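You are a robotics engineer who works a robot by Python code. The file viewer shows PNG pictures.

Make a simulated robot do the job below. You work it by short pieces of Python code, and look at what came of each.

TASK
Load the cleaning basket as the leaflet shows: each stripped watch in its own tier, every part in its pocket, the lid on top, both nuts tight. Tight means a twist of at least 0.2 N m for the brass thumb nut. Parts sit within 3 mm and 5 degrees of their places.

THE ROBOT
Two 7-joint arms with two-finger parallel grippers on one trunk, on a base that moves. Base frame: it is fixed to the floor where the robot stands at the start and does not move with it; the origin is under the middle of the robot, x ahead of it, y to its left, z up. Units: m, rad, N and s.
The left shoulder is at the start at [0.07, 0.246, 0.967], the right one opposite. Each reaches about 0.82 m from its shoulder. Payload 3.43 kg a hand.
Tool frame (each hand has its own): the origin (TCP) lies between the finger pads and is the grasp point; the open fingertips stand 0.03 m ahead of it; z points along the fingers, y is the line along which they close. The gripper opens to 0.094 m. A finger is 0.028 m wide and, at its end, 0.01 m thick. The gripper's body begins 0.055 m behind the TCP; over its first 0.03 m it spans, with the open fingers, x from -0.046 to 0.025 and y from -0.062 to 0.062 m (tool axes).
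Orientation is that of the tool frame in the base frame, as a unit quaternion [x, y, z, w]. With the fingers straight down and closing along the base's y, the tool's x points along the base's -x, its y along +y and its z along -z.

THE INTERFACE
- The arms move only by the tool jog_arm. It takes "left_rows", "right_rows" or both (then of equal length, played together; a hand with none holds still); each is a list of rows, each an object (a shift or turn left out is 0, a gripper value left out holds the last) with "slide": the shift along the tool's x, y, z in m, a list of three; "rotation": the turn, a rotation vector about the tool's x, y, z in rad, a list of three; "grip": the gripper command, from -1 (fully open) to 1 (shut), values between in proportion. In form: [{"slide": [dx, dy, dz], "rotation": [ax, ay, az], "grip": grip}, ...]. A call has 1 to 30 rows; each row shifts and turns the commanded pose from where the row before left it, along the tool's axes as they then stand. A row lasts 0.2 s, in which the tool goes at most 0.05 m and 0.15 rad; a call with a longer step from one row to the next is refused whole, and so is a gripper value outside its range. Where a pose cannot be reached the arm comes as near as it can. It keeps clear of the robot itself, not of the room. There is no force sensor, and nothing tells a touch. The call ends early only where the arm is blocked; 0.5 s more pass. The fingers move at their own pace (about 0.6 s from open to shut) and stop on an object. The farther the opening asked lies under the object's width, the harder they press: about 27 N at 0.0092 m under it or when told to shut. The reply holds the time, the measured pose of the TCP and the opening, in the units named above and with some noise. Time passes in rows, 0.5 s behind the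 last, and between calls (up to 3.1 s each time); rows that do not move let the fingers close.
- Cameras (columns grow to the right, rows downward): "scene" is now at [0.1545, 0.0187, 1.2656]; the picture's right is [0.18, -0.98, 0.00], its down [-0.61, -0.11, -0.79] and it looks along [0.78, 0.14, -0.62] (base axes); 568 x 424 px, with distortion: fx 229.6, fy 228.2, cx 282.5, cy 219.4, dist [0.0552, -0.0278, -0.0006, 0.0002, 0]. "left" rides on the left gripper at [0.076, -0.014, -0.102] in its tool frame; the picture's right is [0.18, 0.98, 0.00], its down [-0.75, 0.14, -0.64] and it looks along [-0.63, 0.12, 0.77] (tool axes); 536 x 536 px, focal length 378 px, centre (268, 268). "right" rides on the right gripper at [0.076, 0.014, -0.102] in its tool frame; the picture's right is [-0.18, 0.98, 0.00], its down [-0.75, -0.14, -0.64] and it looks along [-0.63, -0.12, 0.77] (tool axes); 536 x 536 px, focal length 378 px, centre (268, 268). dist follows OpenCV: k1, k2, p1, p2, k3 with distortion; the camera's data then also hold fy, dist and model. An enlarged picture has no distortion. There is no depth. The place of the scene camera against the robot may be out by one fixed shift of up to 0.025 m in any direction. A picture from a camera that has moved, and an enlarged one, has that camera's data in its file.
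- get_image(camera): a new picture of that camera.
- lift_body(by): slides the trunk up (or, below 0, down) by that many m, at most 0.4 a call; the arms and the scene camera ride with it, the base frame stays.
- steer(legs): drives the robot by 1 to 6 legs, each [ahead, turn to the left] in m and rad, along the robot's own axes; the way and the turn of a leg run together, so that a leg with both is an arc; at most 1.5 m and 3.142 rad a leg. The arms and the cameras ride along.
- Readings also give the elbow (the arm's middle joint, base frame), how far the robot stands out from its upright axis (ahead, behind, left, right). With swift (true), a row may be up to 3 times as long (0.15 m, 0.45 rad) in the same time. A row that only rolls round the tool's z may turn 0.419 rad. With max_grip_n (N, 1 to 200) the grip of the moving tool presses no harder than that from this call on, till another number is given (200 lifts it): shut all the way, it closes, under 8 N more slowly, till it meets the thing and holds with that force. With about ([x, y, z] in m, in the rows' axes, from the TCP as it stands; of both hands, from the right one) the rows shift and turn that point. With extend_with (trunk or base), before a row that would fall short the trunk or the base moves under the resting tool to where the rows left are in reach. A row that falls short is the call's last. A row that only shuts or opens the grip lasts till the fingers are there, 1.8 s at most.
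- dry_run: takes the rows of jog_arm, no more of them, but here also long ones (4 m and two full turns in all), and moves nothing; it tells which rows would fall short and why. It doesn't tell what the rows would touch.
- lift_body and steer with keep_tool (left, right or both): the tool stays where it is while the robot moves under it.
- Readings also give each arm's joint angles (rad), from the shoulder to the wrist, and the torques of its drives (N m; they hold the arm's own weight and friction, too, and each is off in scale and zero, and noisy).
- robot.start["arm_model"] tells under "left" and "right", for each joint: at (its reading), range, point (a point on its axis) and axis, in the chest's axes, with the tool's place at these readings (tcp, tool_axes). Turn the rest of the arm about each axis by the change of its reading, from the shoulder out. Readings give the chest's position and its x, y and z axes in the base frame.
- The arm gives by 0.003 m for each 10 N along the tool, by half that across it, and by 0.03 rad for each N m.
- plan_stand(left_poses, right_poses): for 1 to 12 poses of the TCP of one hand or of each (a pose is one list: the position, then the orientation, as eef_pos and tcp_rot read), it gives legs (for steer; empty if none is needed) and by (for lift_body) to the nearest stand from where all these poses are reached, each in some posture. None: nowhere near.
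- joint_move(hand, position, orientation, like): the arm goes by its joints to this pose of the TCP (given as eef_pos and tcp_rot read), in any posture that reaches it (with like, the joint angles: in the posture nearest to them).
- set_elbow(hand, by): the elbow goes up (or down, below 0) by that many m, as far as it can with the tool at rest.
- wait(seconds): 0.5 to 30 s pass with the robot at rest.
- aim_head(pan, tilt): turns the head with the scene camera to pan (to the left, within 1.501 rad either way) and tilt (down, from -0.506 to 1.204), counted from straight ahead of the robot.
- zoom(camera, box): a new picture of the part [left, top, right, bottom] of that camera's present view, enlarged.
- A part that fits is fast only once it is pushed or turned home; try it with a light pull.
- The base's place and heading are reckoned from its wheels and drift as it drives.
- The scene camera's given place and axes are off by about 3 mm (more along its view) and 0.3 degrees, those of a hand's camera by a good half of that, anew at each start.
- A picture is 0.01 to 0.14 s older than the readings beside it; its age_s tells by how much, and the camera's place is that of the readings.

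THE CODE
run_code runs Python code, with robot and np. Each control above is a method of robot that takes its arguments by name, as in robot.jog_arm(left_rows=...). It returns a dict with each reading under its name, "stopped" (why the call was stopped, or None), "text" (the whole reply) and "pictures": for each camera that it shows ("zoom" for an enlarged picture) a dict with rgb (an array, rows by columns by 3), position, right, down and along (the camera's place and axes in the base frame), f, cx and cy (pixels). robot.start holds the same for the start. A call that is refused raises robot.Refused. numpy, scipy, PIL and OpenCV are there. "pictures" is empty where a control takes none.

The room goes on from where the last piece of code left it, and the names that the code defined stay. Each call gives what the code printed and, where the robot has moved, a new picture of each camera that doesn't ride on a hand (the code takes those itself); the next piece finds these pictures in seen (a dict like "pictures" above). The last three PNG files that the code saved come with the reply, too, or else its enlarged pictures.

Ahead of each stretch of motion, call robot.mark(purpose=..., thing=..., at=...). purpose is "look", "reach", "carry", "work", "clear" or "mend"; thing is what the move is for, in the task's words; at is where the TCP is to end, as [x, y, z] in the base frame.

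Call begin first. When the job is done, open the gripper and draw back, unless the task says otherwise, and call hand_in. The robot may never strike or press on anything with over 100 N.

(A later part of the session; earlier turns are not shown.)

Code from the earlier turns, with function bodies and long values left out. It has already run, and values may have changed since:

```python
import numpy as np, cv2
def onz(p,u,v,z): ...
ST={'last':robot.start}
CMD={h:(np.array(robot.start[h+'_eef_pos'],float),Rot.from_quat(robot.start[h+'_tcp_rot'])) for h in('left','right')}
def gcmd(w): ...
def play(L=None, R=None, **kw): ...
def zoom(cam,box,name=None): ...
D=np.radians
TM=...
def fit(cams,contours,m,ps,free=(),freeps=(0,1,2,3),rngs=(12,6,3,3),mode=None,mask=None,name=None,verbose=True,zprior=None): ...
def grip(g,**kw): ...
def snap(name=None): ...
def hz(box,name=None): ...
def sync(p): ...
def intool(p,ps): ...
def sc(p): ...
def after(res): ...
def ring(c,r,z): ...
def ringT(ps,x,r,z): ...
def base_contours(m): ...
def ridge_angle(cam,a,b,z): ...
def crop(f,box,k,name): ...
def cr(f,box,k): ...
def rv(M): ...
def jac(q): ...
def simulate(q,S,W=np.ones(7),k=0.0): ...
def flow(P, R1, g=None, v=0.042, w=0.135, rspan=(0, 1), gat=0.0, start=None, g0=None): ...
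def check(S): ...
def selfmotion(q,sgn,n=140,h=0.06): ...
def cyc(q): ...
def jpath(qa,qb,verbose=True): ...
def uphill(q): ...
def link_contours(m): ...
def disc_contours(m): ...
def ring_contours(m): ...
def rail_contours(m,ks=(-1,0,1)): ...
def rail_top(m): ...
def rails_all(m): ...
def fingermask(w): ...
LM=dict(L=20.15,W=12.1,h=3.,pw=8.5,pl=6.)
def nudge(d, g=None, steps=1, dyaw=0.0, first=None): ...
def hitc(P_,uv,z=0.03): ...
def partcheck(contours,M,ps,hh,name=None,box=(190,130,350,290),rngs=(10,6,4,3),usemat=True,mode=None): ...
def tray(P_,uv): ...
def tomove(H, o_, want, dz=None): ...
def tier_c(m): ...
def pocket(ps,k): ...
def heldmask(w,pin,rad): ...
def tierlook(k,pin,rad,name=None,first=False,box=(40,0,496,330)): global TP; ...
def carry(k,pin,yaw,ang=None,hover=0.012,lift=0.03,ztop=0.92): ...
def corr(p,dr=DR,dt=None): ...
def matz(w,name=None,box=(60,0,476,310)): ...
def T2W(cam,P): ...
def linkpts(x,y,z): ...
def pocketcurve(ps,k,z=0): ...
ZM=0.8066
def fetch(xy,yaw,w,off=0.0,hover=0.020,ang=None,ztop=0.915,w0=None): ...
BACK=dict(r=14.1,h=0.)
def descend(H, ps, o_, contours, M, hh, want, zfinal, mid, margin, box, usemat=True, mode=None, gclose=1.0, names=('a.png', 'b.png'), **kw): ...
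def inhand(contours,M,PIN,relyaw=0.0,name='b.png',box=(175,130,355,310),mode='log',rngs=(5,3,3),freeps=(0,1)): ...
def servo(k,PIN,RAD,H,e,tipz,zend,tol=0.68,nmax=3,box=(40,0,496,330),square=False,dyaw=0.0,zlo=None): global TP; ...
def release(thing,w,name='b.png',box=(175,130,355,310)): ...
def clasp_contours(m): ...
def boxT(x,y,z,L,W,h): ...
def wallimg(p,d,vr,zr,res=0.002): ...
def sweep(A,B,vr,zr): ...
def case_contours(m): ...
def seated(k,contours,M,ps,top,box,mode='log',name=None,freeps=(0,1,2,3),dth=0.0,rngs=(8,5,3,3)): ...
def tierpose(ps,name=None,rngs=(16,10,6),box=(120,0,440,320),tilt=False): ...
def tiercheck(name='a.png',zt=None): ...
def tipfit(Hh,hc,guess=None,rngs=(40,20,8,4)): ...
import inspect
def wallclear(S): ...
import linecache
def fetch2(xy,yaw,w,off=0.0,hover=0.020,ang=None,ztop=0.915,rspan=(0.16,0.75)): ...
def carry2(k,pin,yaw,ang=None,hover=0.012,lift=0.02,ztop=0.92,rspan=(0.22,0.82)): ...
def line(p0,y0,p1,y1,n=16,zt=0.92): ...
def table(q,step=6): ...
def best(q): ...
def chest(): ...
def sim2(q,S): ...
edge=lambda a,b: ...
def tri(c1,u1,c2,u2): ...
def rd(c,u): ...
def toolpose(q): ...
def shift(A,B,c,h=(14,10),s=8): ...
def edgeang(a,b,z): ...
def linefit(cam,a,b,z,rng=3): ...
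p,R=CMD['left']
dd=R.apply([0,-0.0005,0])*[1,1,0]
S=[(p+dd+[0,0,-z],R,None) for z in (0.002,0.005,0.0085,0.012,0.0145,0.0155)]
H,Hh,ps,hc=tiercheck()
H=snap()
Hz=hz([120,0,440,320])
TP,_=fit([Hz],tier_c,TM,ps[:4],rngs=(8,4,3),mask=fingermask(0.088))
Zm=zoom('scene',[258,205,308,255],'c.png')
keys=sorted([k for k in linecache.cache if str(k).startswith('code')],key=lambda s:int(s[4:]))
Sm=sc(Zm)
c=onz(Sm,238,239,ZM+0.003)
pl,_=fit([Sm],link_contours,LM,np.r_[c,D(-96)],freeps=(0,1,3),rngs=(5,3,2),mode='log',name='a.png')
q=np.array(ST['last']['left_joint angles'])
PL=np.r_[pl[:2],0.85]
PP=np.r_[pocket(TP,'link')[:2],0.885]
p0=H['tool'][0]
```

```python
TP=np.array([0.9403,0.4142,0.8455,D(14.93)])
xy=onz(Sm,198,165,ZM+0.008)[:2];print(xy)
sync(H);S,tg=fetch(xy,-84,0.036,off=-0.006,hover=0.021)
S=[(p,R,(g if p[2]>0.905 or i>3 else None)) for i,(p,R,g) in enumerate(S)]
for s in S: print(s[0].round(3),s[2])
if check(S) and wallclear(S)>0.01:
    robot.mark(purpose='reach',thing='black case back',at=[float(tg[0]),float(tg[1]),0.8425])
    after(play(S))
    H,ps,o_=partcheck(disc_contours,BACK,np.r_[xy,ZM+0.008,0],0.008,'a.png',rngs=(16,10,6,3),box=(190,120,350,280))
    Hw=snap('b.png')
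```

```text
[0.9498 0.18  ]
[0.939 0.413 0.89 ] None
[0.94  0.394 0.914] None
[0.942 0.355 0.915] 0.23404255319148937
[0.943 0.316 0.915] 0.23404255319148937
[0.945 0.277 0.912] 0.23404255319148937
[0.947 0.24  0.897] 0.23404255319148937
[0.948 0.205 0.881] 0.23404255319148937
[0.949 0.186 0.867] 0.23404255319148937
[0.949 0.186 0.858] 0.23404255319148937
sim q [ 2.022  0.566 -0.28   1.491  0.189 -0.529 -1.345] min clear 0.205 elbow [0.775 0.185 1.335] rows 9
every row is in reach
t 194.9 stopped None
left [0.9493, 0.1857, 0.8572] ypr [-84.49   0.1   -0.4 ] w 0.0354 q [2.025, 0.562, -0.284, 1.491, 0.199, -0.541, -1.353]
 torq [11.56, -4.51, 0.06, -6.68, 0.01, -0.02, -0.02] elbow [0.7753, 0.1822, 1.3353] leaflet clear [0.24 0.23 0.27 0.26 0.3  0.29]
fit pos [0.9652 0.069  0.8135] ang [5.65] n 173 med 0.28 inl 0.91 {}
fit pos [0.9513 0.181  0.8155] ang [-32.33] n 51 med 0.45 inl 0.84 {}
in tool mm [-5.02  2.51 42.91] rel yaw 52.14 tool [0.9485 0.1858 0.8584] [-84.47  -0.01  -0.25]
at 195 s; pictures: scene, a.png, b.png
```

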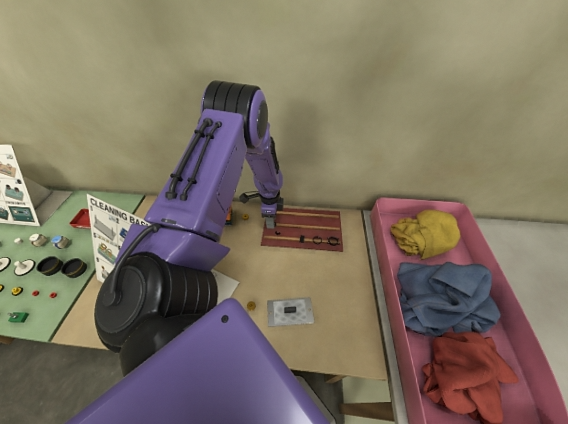

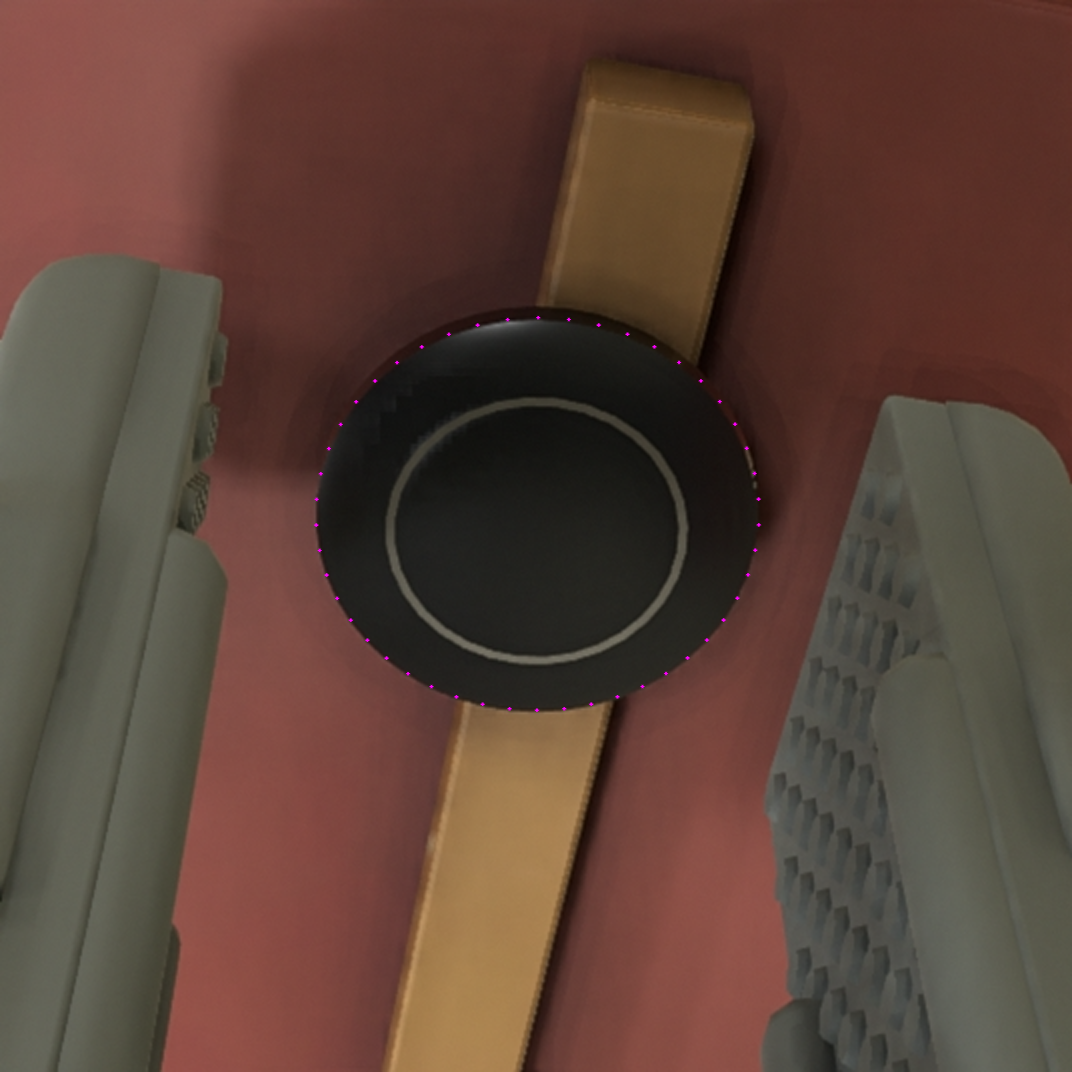

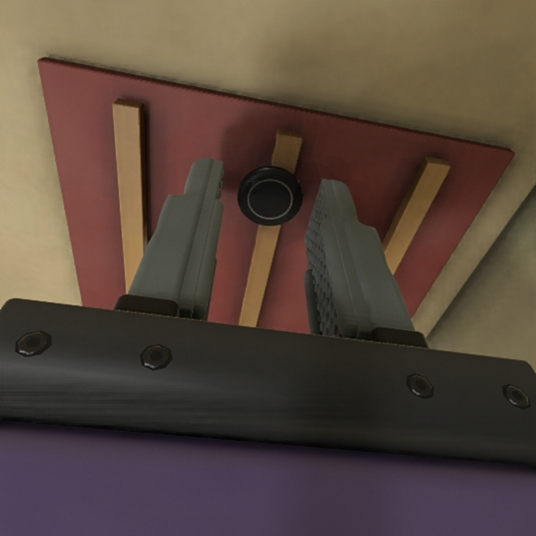

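```python
H,ps,o_,ok=descend(H,ps,o_,disc_contours,BACK,0.008,(-0.006,-0.0003),0.0273,None,0.0008,(190,130,350,290));print(ok,ST['last']['left_width'])
```

```text
t 196.0 stopped None
left [0.9511, 0.1875, 0.843] ypr [-84.49   0.1   -0.4 ] w 0.0354 q [1.969, 0.579, -0.257, 1.442, 0.197, -0.541, -1.358]
 torq [11.58, -3.75, 0.11, -6.29, -0.01, 0.05, -0.02]
fit pos [0.965  0.069  0.8131] ang [5.61] n 154 med 0.32 inl 0.92 {}
fit pos [0.9511 0.1804 0.8151] ang [-47.26] n 51 med 0.46 inl 0.73 {}
in tool mm [-7.06 -1.12 28.75] rel yaw 37.25 tool [0.9517 0.1875 0.8438] [-84.51   0.09  -0.25]
t 196.5 stopped None
left [0.9512, 0.1874, 0.8429] ypr [-84.49   0.1   -0.4 ] w 0.0265 q [1.969, 0.579, -0.255, 1.44, 0.199, -0.541, -1.358]
fit pos [0.965  0.069  0.8132] ang [5.6] n 173 med 0.30 inl 0.90 {}
fit pos [0.9527 0.1806 0.8152] ang [-60.01] n 30 med 0.26 inl 0.73 {}
in tool mm [-7.04  0.35 28.58] rel yaw 24.50 tool [0.9518 0.1875 0.8437] [-84.51   0.08  -0.26]
True 0.0265
at 197 s; pictures: scene, a.png, b.png
```

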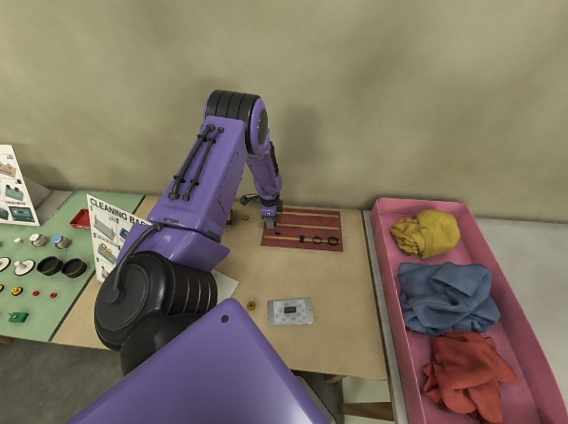

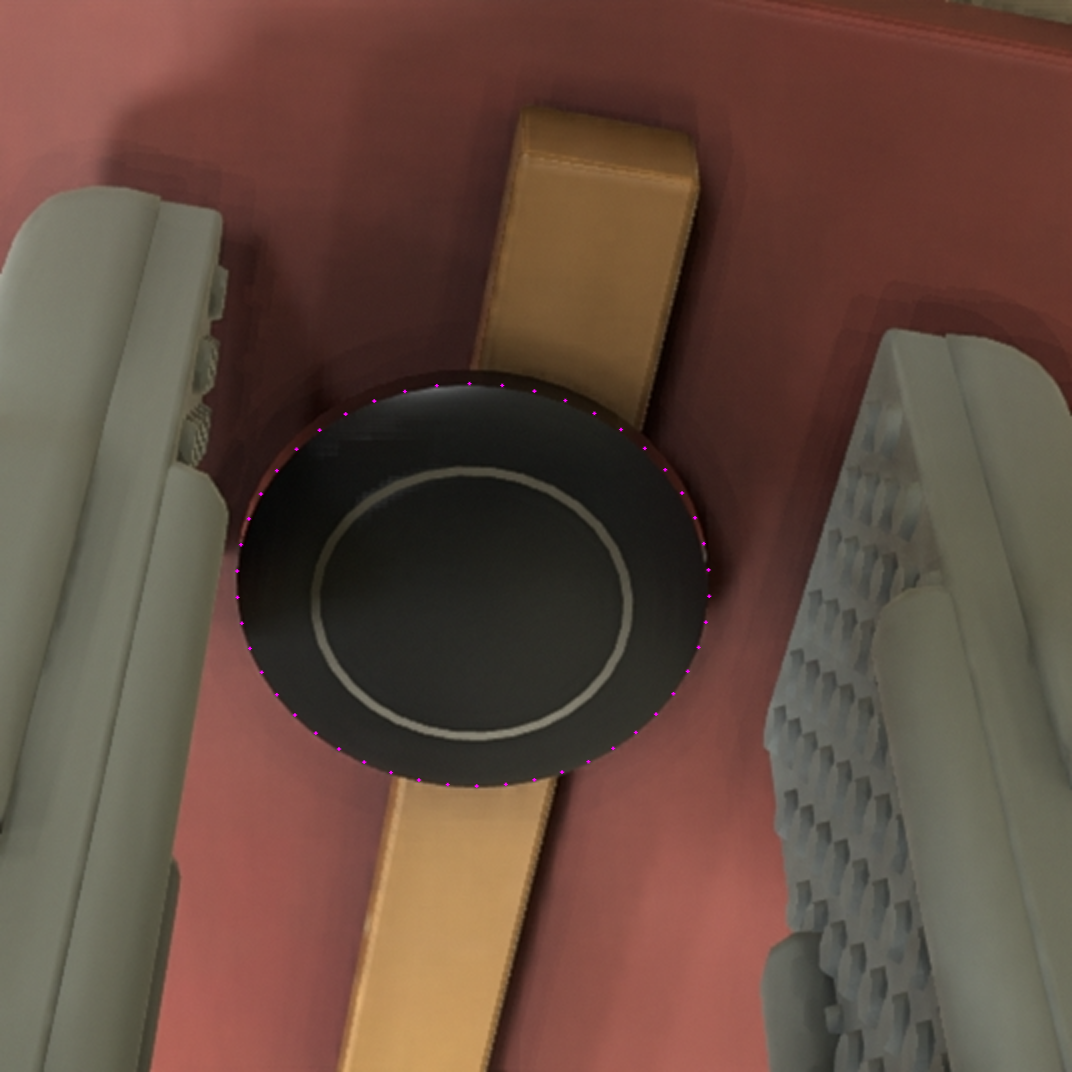

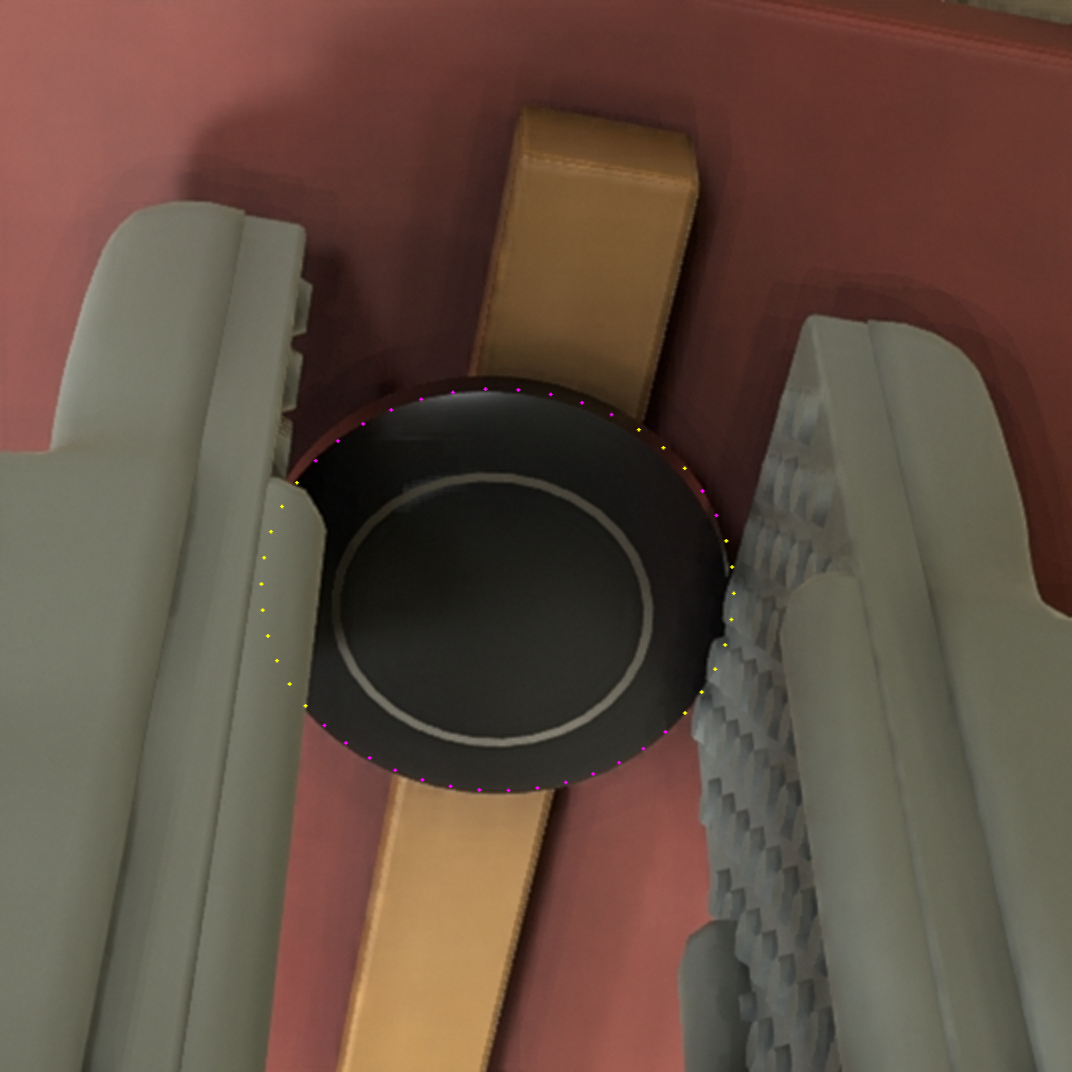

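```python
PIN=np.array([-0.0072,0.0001,0.0286]);RAD=(0.0145,0.0145,0.003)
sync(H);S,tg=carry('back',PIN,-64,hover=0.012);print(tg,wallclear(S))
if check(S) and wallclear(S)>0.006:
    robot.mark(purpose='carry',thing='black case back',at=[float(tg[0]),float(tg[1]),0.877])
    after(play(S))
    PIN,_=inhand(disc_contours,BACK,PIN,mode=None)
    H,ps,e,tipz=tierlook('back',PIN,RAD,'a.png');TP=ps
```

```text
[0.9275 0.3808 0.8875] 0.0462
sim q [ 2.313  0.889 -0.658  1.479  0.228 -0.618 -1.407] min clear 0.192 elbow [0.75  0.298 1.351] rows 9
every row is in reach
t 199.0 stopped None
left [0.9257, 0.3814, 0.8871] ypr [-63.85  -0.06  -0.1 ] w 0.0265 q [2.314, 0.89, -0.661, 1.48, 0.234, -0.62, -1.41]
 torq [7.02, -10.86, -0.28, -6.67, 0.0, 0.01, 0.0] elbow [0.7491, 0.2978, 1.3489] leaflet clear [0.24 0.23 0.24 0.21 0.23 0.2 ]
fit pos [0.9284 0.3743 0.8578] ang [-63.87] n 32 med 0.39 inl 0.81 {}
in hand [-7.07  0.48 28.6 ] rel yaw 0.00
fit pos [0.9398 0.4145 0.8459] ang [14.88] n 188 med 0.21 inl 0.93 {}
pocket-part xy mm [1.73 0.37] tips over tier 10.53 tier-tool yaw 78.75 tilt [-0.16 -0.08]
at 199 s; pictures: scene, b.png, a.png
```

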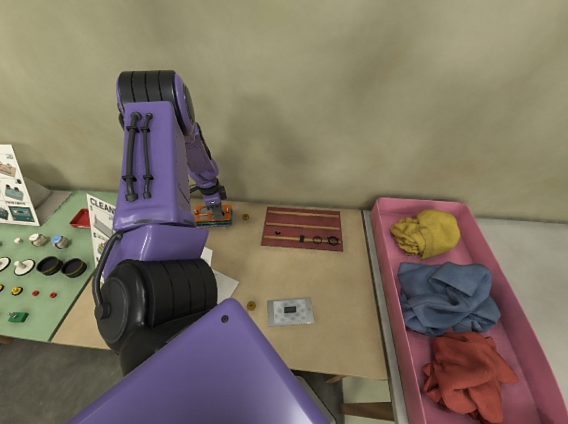

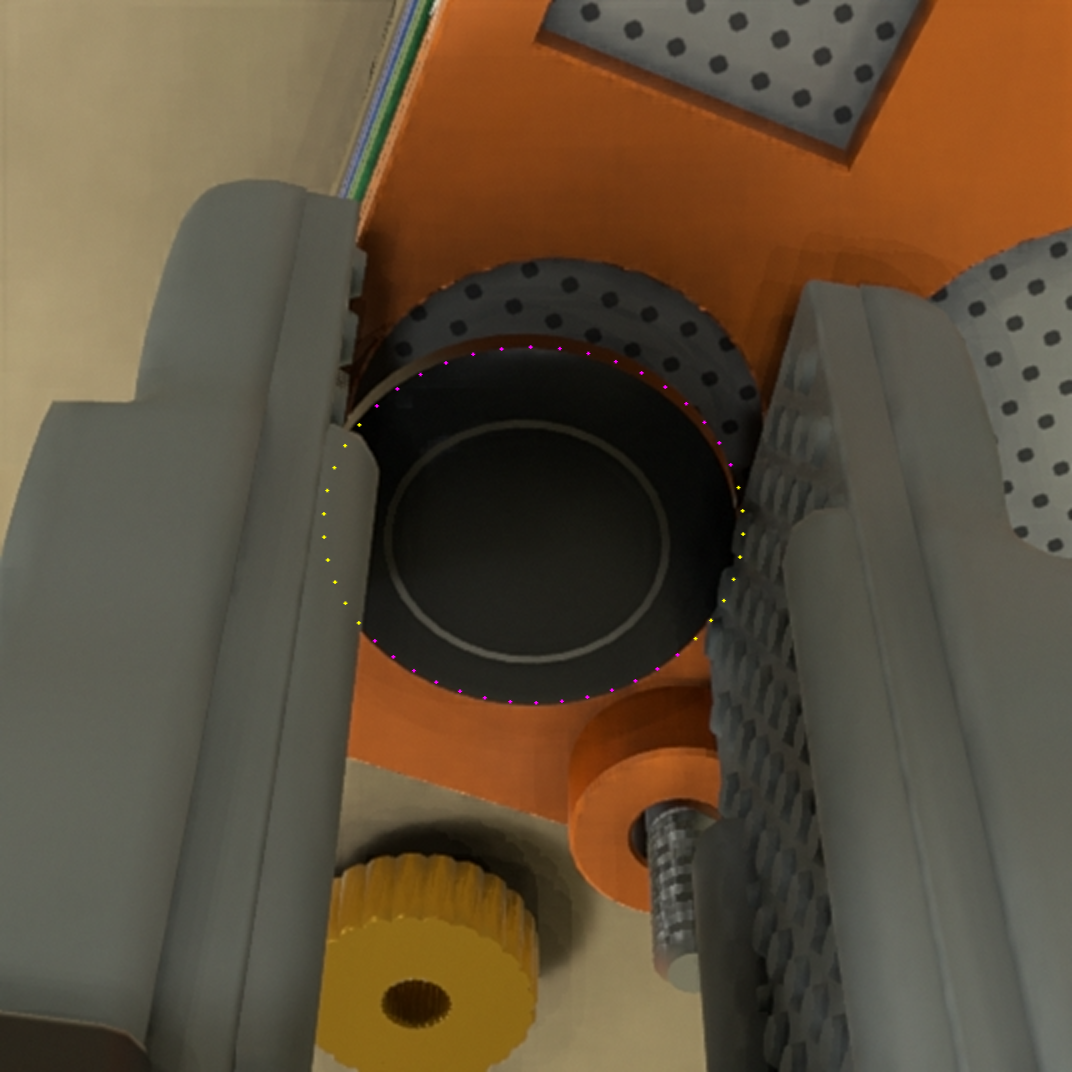

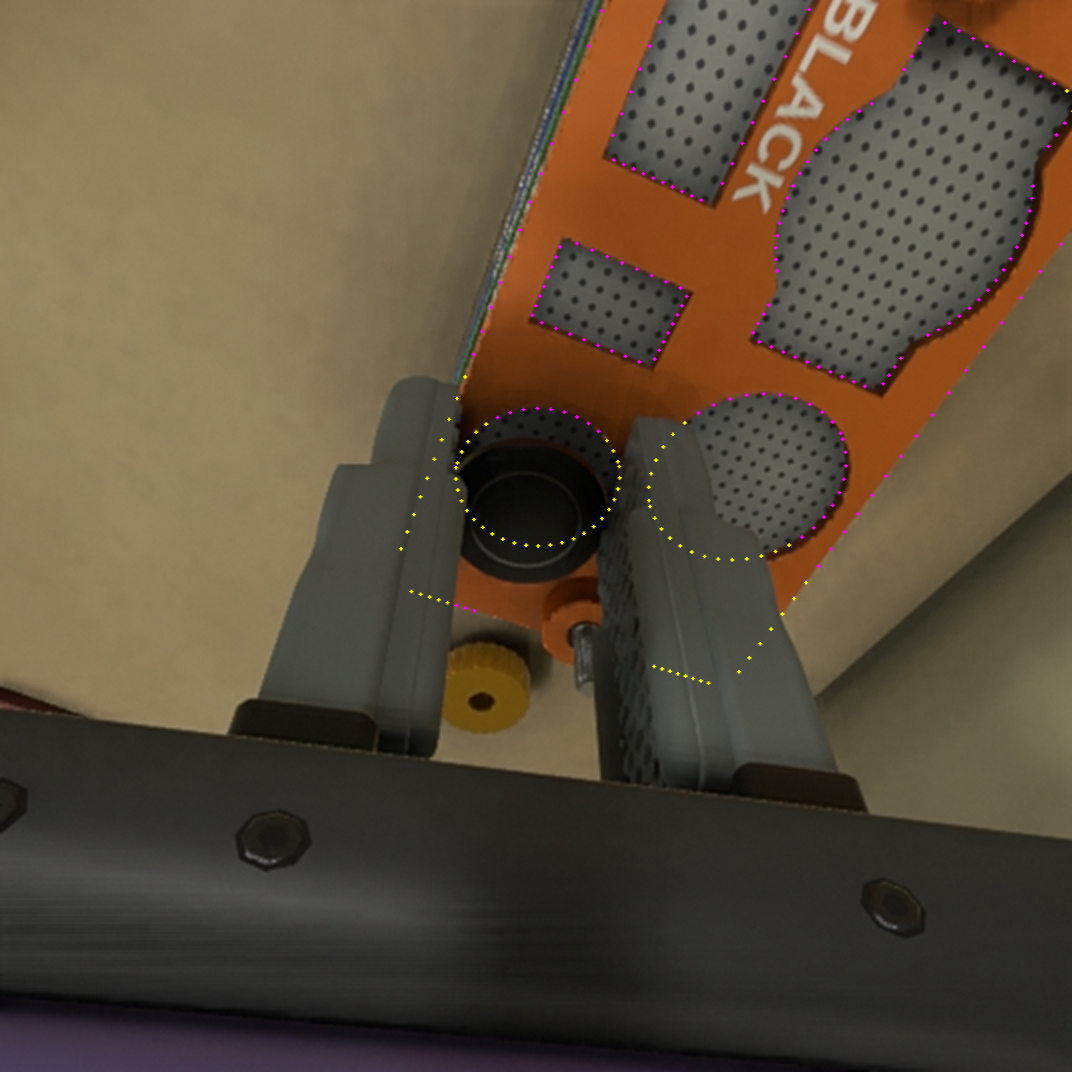

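```python
PIN=np.array([-0.0072,0.0001,0.0286])
H,ps,e,tipz=tierlook('back',PIN,RAD)
H,ps,e,tipz,ok=servo('back',PIN,RAD,H,e,tipz,0.0015);print(ok)
if ok: Hf=release('black case back',0.033)
else: Hf=hz((175,130,355,310),'b.png')
```

```text
fit pos [0.9397 0.4145 0.8459] ang [14.87] n 188 med 0.23 inl 0.93 {}
pocket-part xy mm [2.01 0.66] tips over tier 10.51 tier-tool yaw 78.74 tilt [-0.16 -0.08]
t 199.9 stopped None
left [0.9282, 0.3814, 0.8772] ypr [-63.85  -0.06  -0.1 ] w 0.0265 q [2.272, 0.911, -0.627, 1.449, 0.227, -0.618, -1.407]
 torq [6.84, -10.08, -0.1, -6.35, -0.08, 0.06, -0.02]
fit pos [0.9404 0.414  0.8465] ang [14.94] n 171 med 0.18 inl 0.93 {}
pocket-part xy mm [-0.66  0.05] tips over tier 0.90 tier-tool yaw 78.78 tilt [-0.19 -0.09]
in tool [ 0.35 -0.57  2.32]
True
t 200.4 stopped None
left [0.9279, 0.3813, 0.8771] ypr [-63.85  -0.06  -0.1 ] w 0.0324 q [2.272, 0.911, -0.627, 1.45, 0.227, -0.616, -1.407]
at 200 s; pictures: scene, b.png
```

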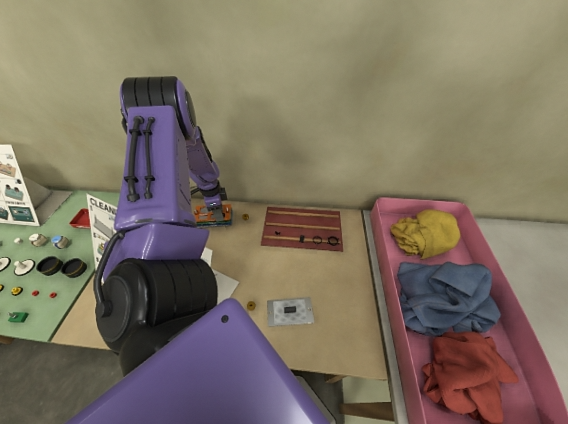

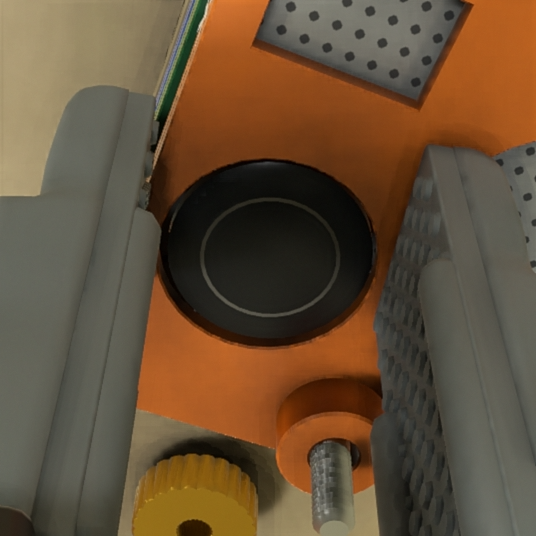

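```python
FILLED=['back']
sync(Hf);S,tg=fetch(pl[:2]+[0.0012,0.0005],-7.6,0.029,off=0.007,hover=0.020)
if check(S) and wallclear(S)>0.01:
    robot.mark(purpose='reach',thing='black link',at=[float(tg[0]),float(tg[1]),0.8366])
    after(play(S))
    H,ps,o_=partcheck(link_contours,LM,pl+[0.0012,0.0005,0,0],0.003,'a.png',rngs=(16,10,6,3),box=(190,80,350,240))
    Hw=snap('b.png')
```

```text
sim q [ 1.988  0.31  -0.403  1.603  0.734 -0.518 -0.338] min clear 0.193 elbow [0.761 0.115 1.338] rows 11
every row is in reach
t 203.1 stopped None
left [0.9253, 0.1567, 0.8552] ypr [-7.68  0.02  0.34] w 0.0298 q [1.97, 0.312, -0.4, 1.588, 0.737, -0.517, -0.34]
 torq [12.23, -2.65, -2.44, -5.56, 0.12, 0.04, -0.01] elbow [0.7644, 0.1126, 1.3365] leaflet clear [0.24 0.24 0.28 0.26 0.28 0.24]
fit pos [0.9652 0.069  0.8116] ang [5.83] n 191 med 0.23 inl 1.00 {}
fit pos [0.9168 0.155  0.8086] ang [-98.18] n 39 med 0.49 inl 0.67 {}
in tool mm [ 8.   -2.14 46.09] rel yaw -90.65 tool [0.925  0.1559 0.8547] [-7.53 -0.07  0.24]
at 203 s; pictures: scene, a.png, b.png
```

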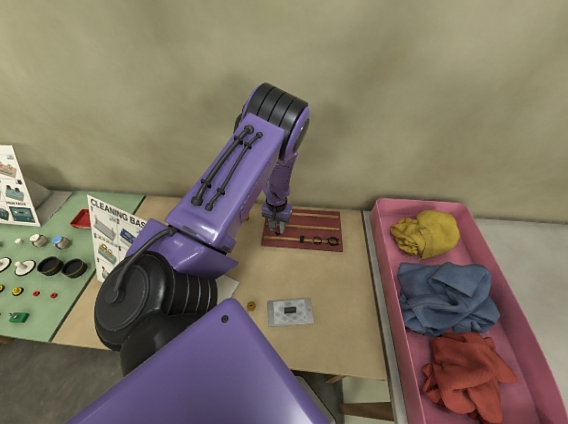

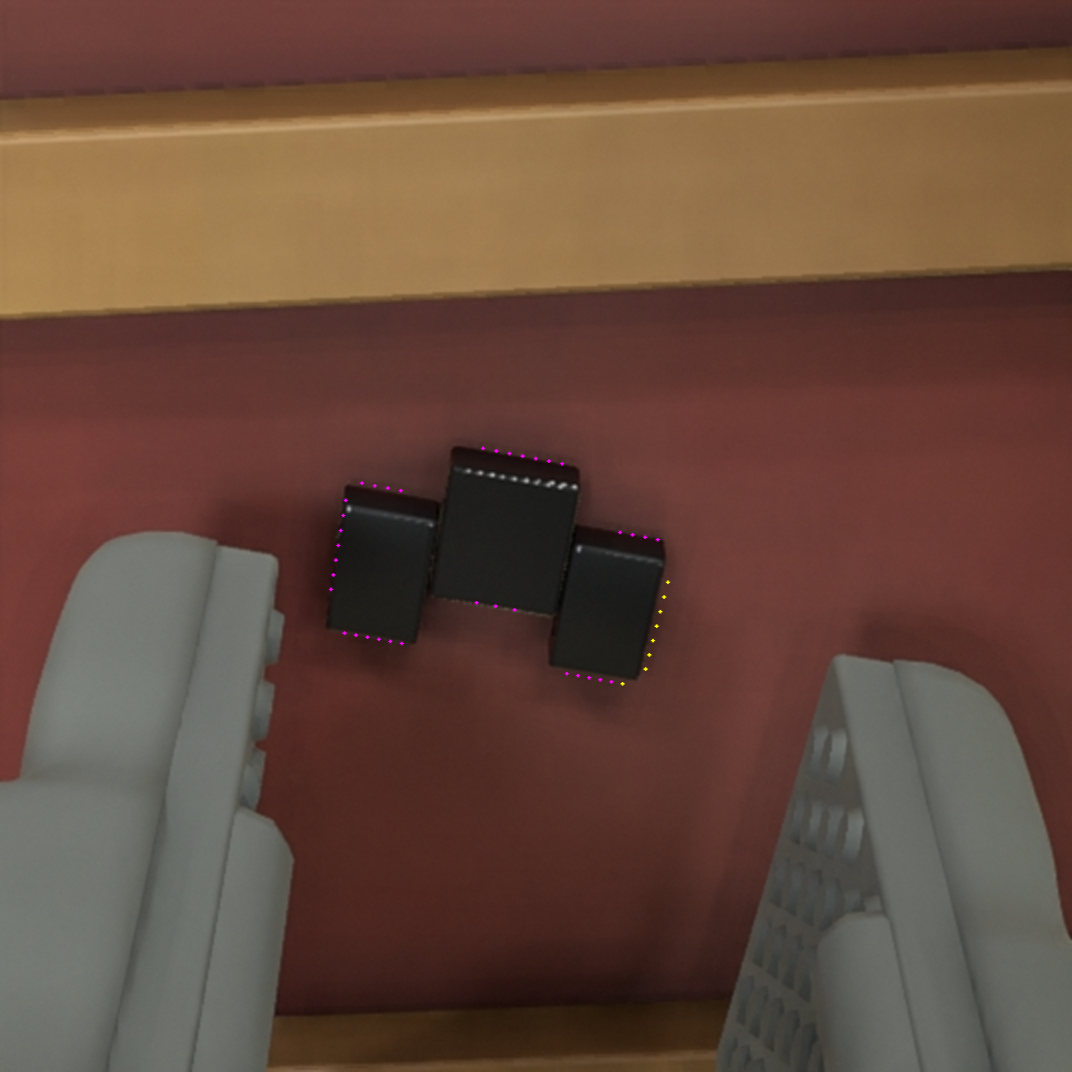

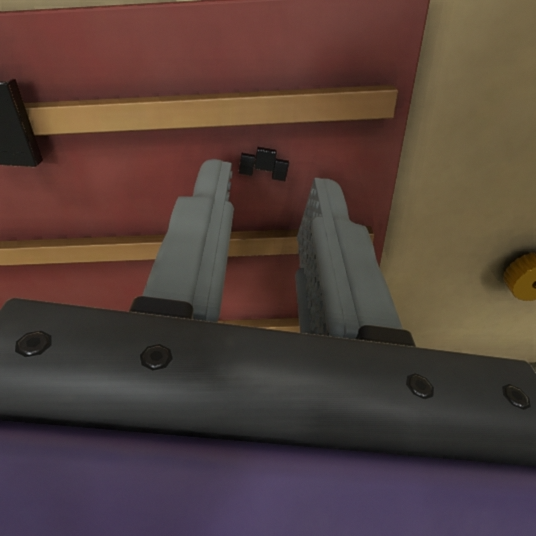

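```python
LB=(190,100,350,260)
Hz=hz((190,80,350,240));ps2,_=fit([Hz],link_contours,LM,ps,freeps=(0,1,3),rngs=(6,4,3),mode='log',mask=fingermask(0.0298));o_=intool(Hz,ps2)[0];print(o_);ps=ps2
t,R=H['tool'];a_,b_=[R.inv().apply(onz(Hz,*u,ps[2]+0.003)-t)-o_ for u in((0,159),(535,135))];print(a_,b_)
xr=lambda y:a_[0]+(b_[0]-a_[0])*(y-a_[1])/(b_[1]-a_[1])
print('rail edge ahead of link at y=-15,-25:',xr(-0.015),xr(-0.025))
want=max(0.005,0.014+0.003-xr(-0.024));print('want',want)
if want<0.0085:
    H,ps,o_,ok=descend(H,ps,o_,link_contours,LM,0.003,[want,0],0.0271,0.0345,0.0022,LB,mode='log');print(ok,ST['last']['left_width'])
```

```text
fit pos [0.9169 0.1549 0.8086] ang [-97.13] n 45 med 0.50 inl 0.60 {}
[ 0.0079 -0.0022  0.0461]
[ 0.0109 -0.0306 -0.0031] [ 0.0246  0.0276 -0.0029]
rail edge ahead of link at y=-15,-25: 0.014602249729514495 0.012251112748967487
want 0.005
t 204.1 stopped None
left [0.922, 0.1537, 0.8452] ypr [-7.8  -0.11  0.12] w 0.0298 q [1.944, 0.319, -0.379, 1.581, 0.737, -0.489, -0.351]
 torq [11.96, -2.05, -2.34, -5.17, 0.05, -0.13, 0.03]
fit pos [0.965  0.069  0.8125] ang [5.73] n 186 med 0.18 inl 0.99 {}
fit pos [0.917  0.154  0.8095] ang [-97.41] n 38 med 0.24 inl 0.63 {}
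in tool mm [ 4.56  1.41 35.05] rel yaw -89.65 tool [0.9211 0.1519 0.8445] [-7.76 -0.22  0.17]
t 204.9 stopped None
left [0.9214, 0.1558, 0.8355] ypr [-7.8   0.01  0.11] w 0.0298 q [1.918, 0.33, -0.368, 1.559, 0.735, -0.483, -0.354]
 torq [12.13, -2.42, -2.2, -4.97, -0.01, 0.08, -0.04]
fit pos [0.9644 0.069  0.8113] ang [5.66] n 168 med 0.23 inl 0.99 {}
fit pos [0.9163 0.1536 0.8083] ang [-97.26] n 45 med 0.43 inl 0.60 {}
in tool mm [ 5.04 -0.9  26.99] rel yaw -89.49 tool [0.9214 0.1537 0.8352] [-7.77 -0.06  0.25]
t 205.4 stopped None
left [0.9213, 0.1555, 0.8354] ypr [-7.8   0.01  0.11] w 0.0191 q [1.916, 0.33, -0.368, 1.559, 0.735, -0.485, -0.354]
fit pos [0.9644 0.069  0.8112] ang [5.54] n 168 med 0.20 inl 0.99 {}
fit pos [0.9165 0.1542 0.8082] ang [-97.37] n 26 med 0.34 inl 0.65 {}
in tool mm [ 4.82  0.1  27.03] rel yaw -89.60 tool [0.9212 0.1533 0.8352] [-7.77 -0.05  0.23]
True 0.0191
at 205 s; pictures: scene, a.png, b.png
```

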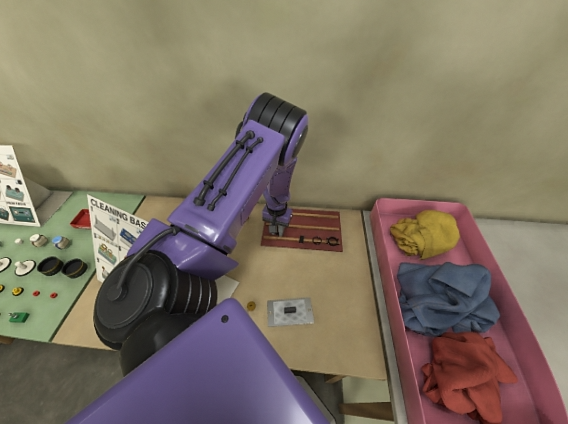

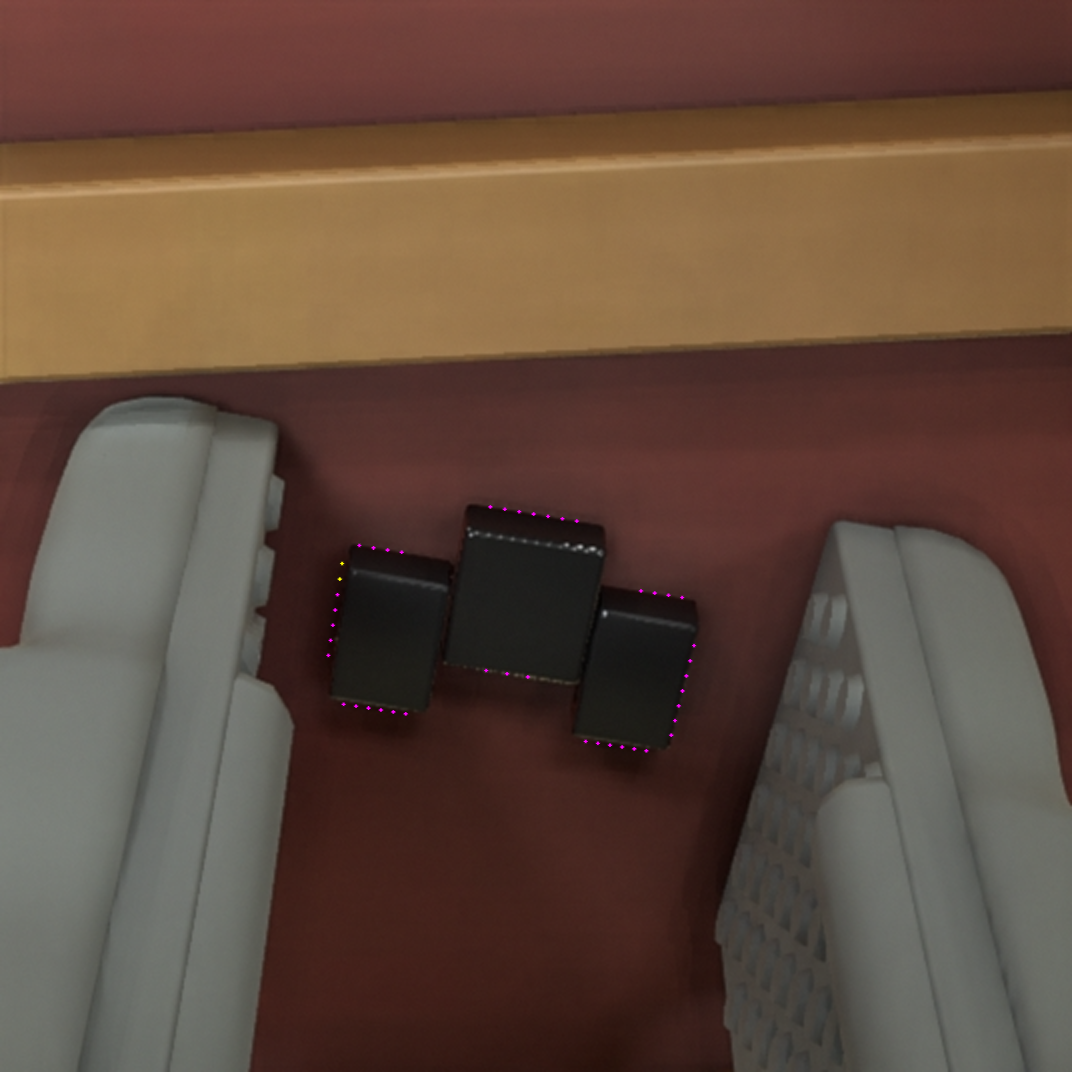

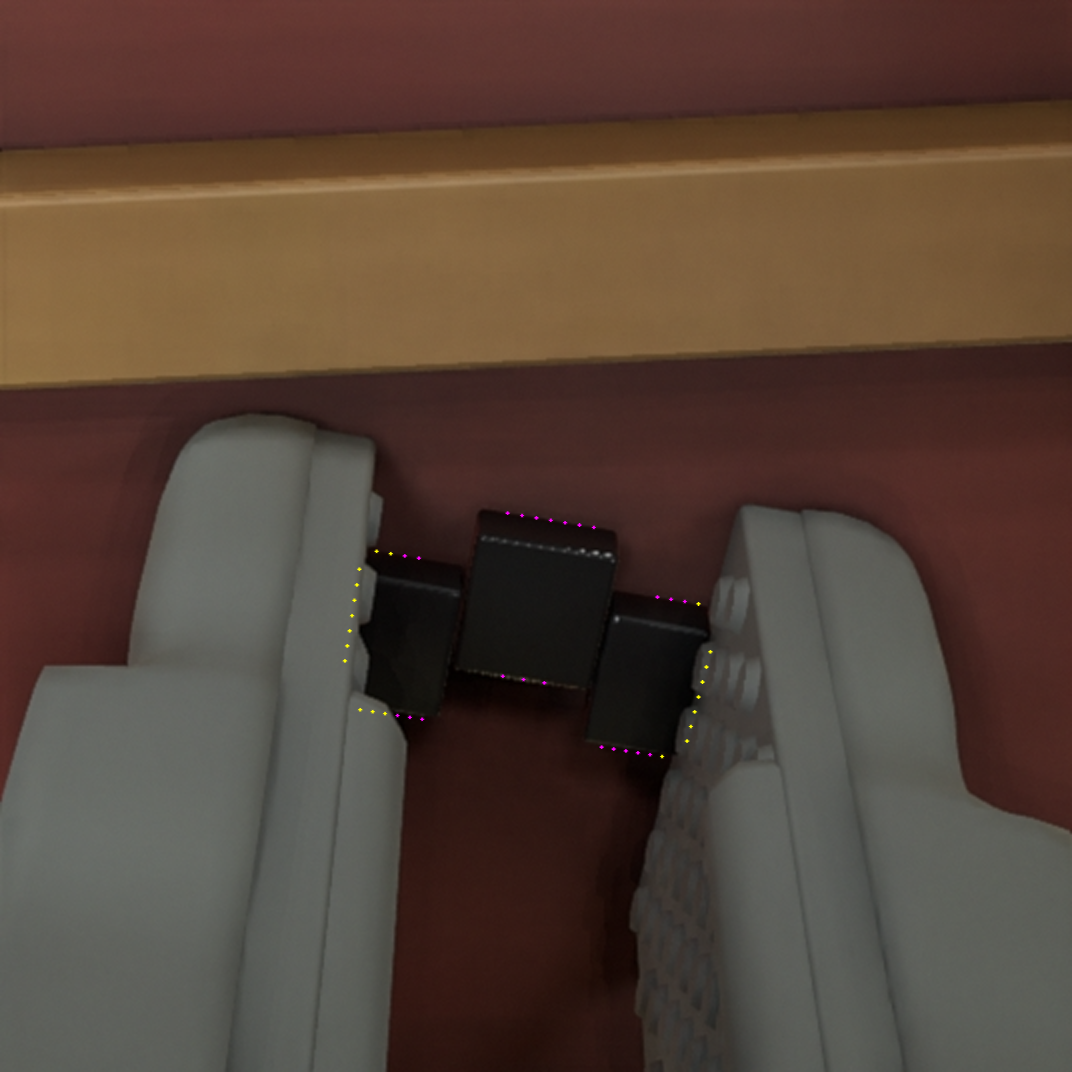

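```python
PIN=np.array([0.0048,0.0,0.0270]);RAD=(0.006,0.010,0.003)
sync(H);S,tg=carry('link',PIN,104.9,ang=104.9+7.77,hover=0.012);print(tg,wallclear(S))
if check(S) and wallclear(S)>0.006:
    robot.mark(purpose='carry',thing='black link',at=[float(tg[0]),float(tg[1]),0.877])
    after(play(S))
    PIN2,rel=inhand(link_contours,LM,PIN,-90,box=LB,mode=None,freeps=(0,3))
    H,ps,e,tipz=tierlook('link',PIN,RAD,'a.png');TP=ps
```

```text
[0.9194 0.4113 0.8885] 0.061
sim q [ 1.946  0.654 -0.836  1.445  1.171 -0.847  1.021] min clear 0.206 elbow [0.778 0.222 1.317] rows 19
every row is in reach
t 210.1 stopped None
left [0.9191, 0.4153, 0.888] ypr [105.11  -0.18   0.14] w 0.0191 q [1.943, 0.663, -0.838, 1.436, 1.166, -0.852, 1.026]
 torq [7.8, -6.27, -5.12, -5.56, 0.12, -0.04, -0.04] elbow [0.7792, 0.2222, 1.3131] leaflet clear [0.23 0.22 0.24 0.21 0.21 0.22]
fit pos [0.9216 0.4092 0.8612] ang [15.52] n 17 med 0.47 inl 0.59 {}
in hand [ 4.95 -0.55 27.  ] rel yaw -89.56
fit pos [0.9424 0.4141 0.8455] ang [15.34] n 166 med 0.35 inl 0.91 {}
pocket-part xy mm [ 1.69 -2.58] tips over tier 12.78 tier-tool yaw -89.74 tilt [-0.07  0.21]
at 210 s; pictures: scene, b.png, a.png
```

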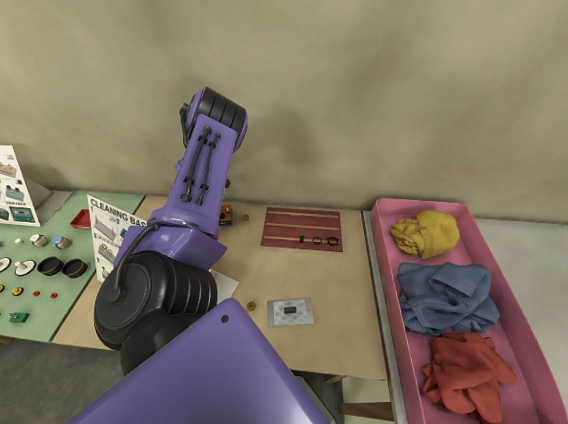

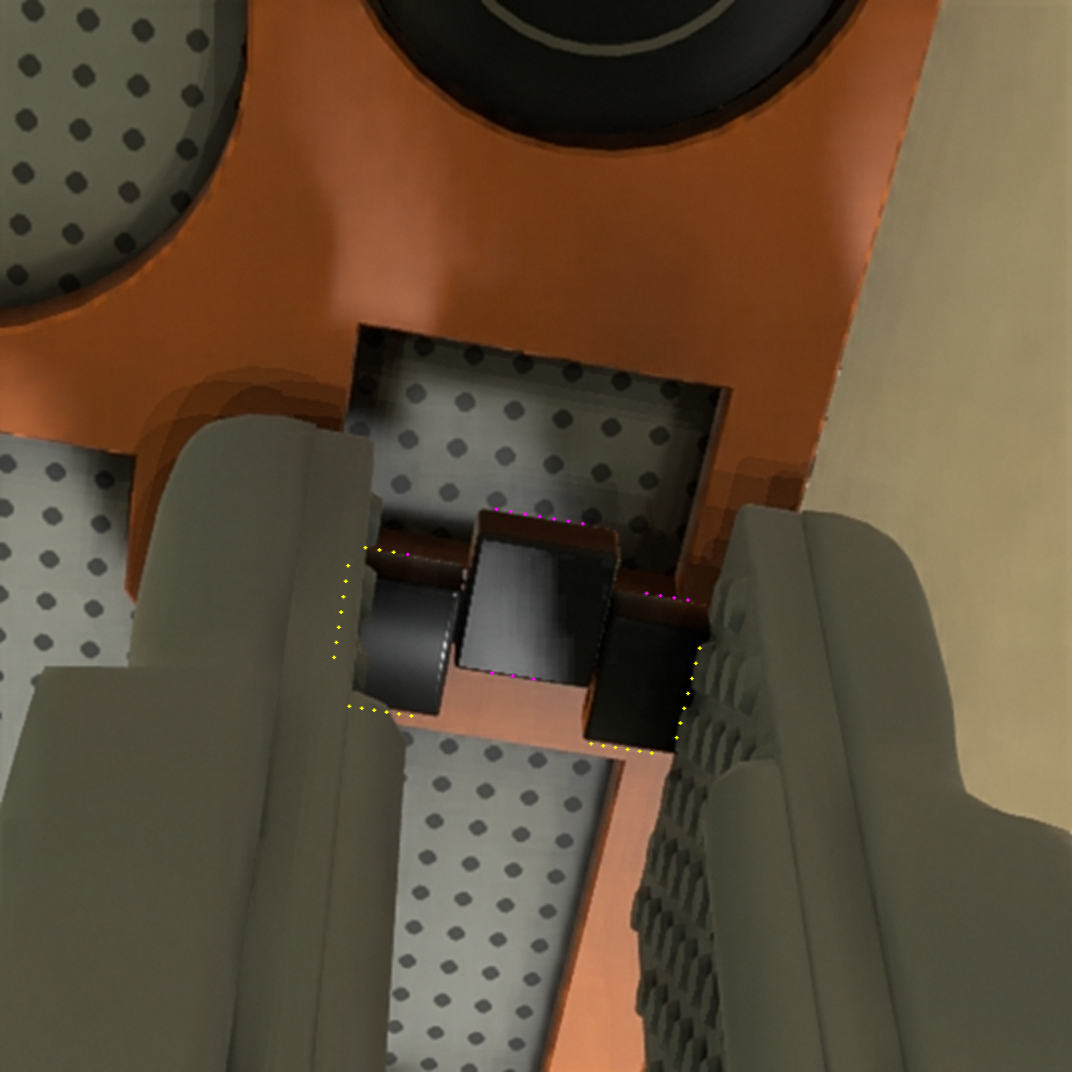

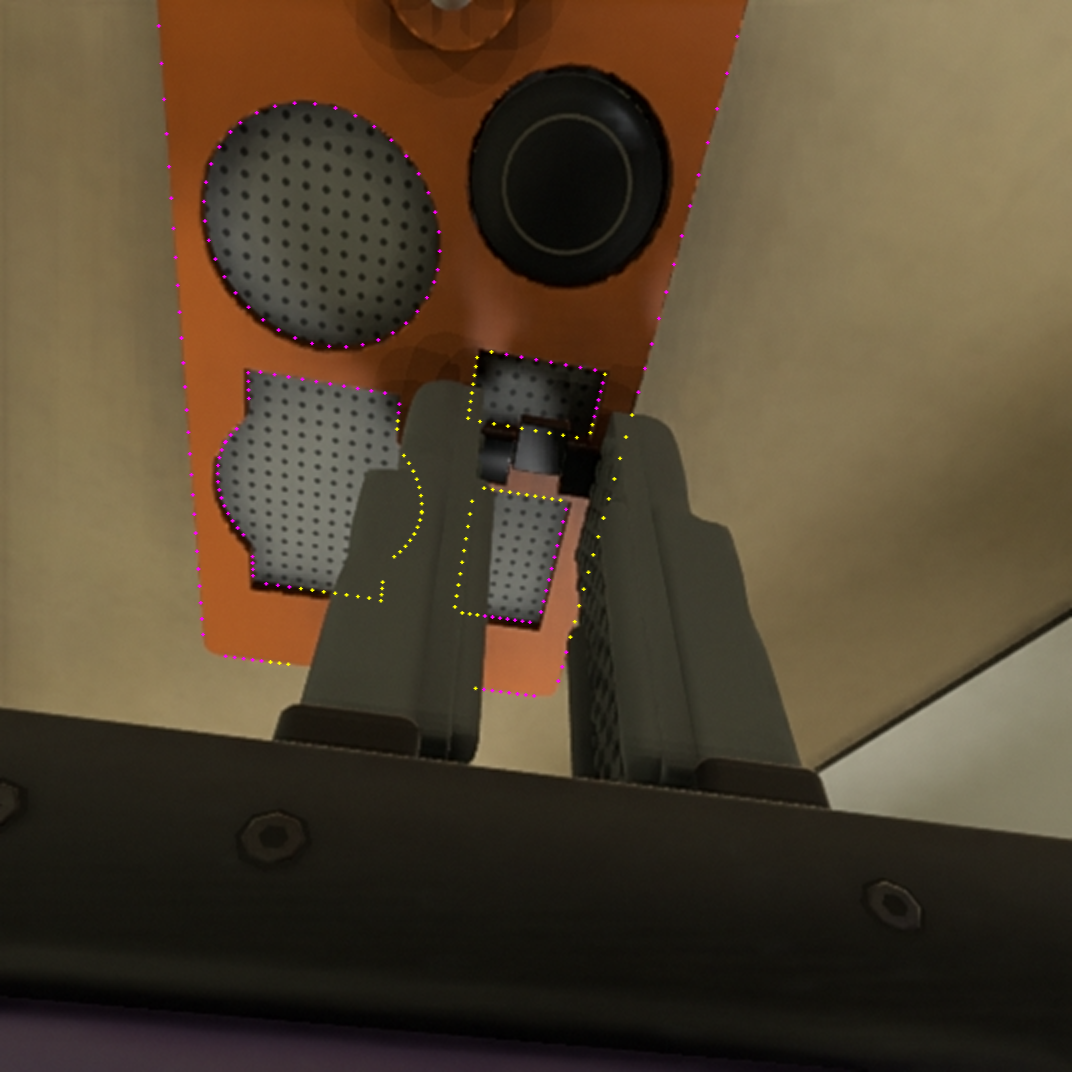

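```python
PIN=np.array([0.0049,0.0,0.0270])
H,ps,e,tipz=tierlook('link',PIN,RAD)
H,ps,e,tipz,ok=servo('link',PIN,RAD,H,e,tipz,0.0015,square=True,tol=0.62);print(ok)
if ok: Hf=release('black link',0.025,box=LB)
else: Hf=hz(LB,'b.png')
```

```text
fit pos [0.9424 0.4141 0.8455] ang [15.34] n 166 med 0.34 inl 0.90 {}
pocket-part xy mm [ 1.66 -2.48] tips over tier 12.78 tier-tool yaw -89.74 tilt [-0.07  0.21]
t 211.0 stopped None
left [0.9194, 0.4119, 0.8779] ypr [105.11  -0.25   0.05] w 0.0191 q [1.911, 0.672, -0.805, 1.417, 1.166, -0.834, 1.028]
 torq [8.05, -4.66, -5.04, -5.51, 0.07, 0.06, -0.03]
fit pos [0.943  0.4153 0.8459] ang [15.39] n 146 med 0.37 inl 0.97 {}
pocket-part xy mm [0.43 1.16] tips over tier 1.87 tier-tool yaw -89.73 tilt [-0.15  0.15]
t 211.6 stopped None
left [0.9223, 0.4133, 0.877] ypr [105.11  -0.18   0.14] w 0.0191 q [1.909, 0.675, -0.805, 1.41, 1.164, -0.838, 1.031]
 torq [8.0, -5.03, -5.11, -4.91, 0.09, 0.07, -0.02]
fit pos [0.9432 0.4159 0.845 ] ang [15.42] n 152 med 0.36 inl 0.88 {}
pocket-part xy mm [-0.35  0.08] tips over tier 1.42 tier-tool yaw -89.73 tilt [-0.09  0.2 ]
in tool [-0.17  0.3   4.41]
True
t 212.2 stopped None
left [0.9208, 0.4121, 0.8768] ypr [105.11  -0.18   0.14] w 0.0249 q [1.911, 0.675, -0.805, 1.412, 1.164, -0.838, 1.033]
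at 212 s; pictures: scene, b.png
```

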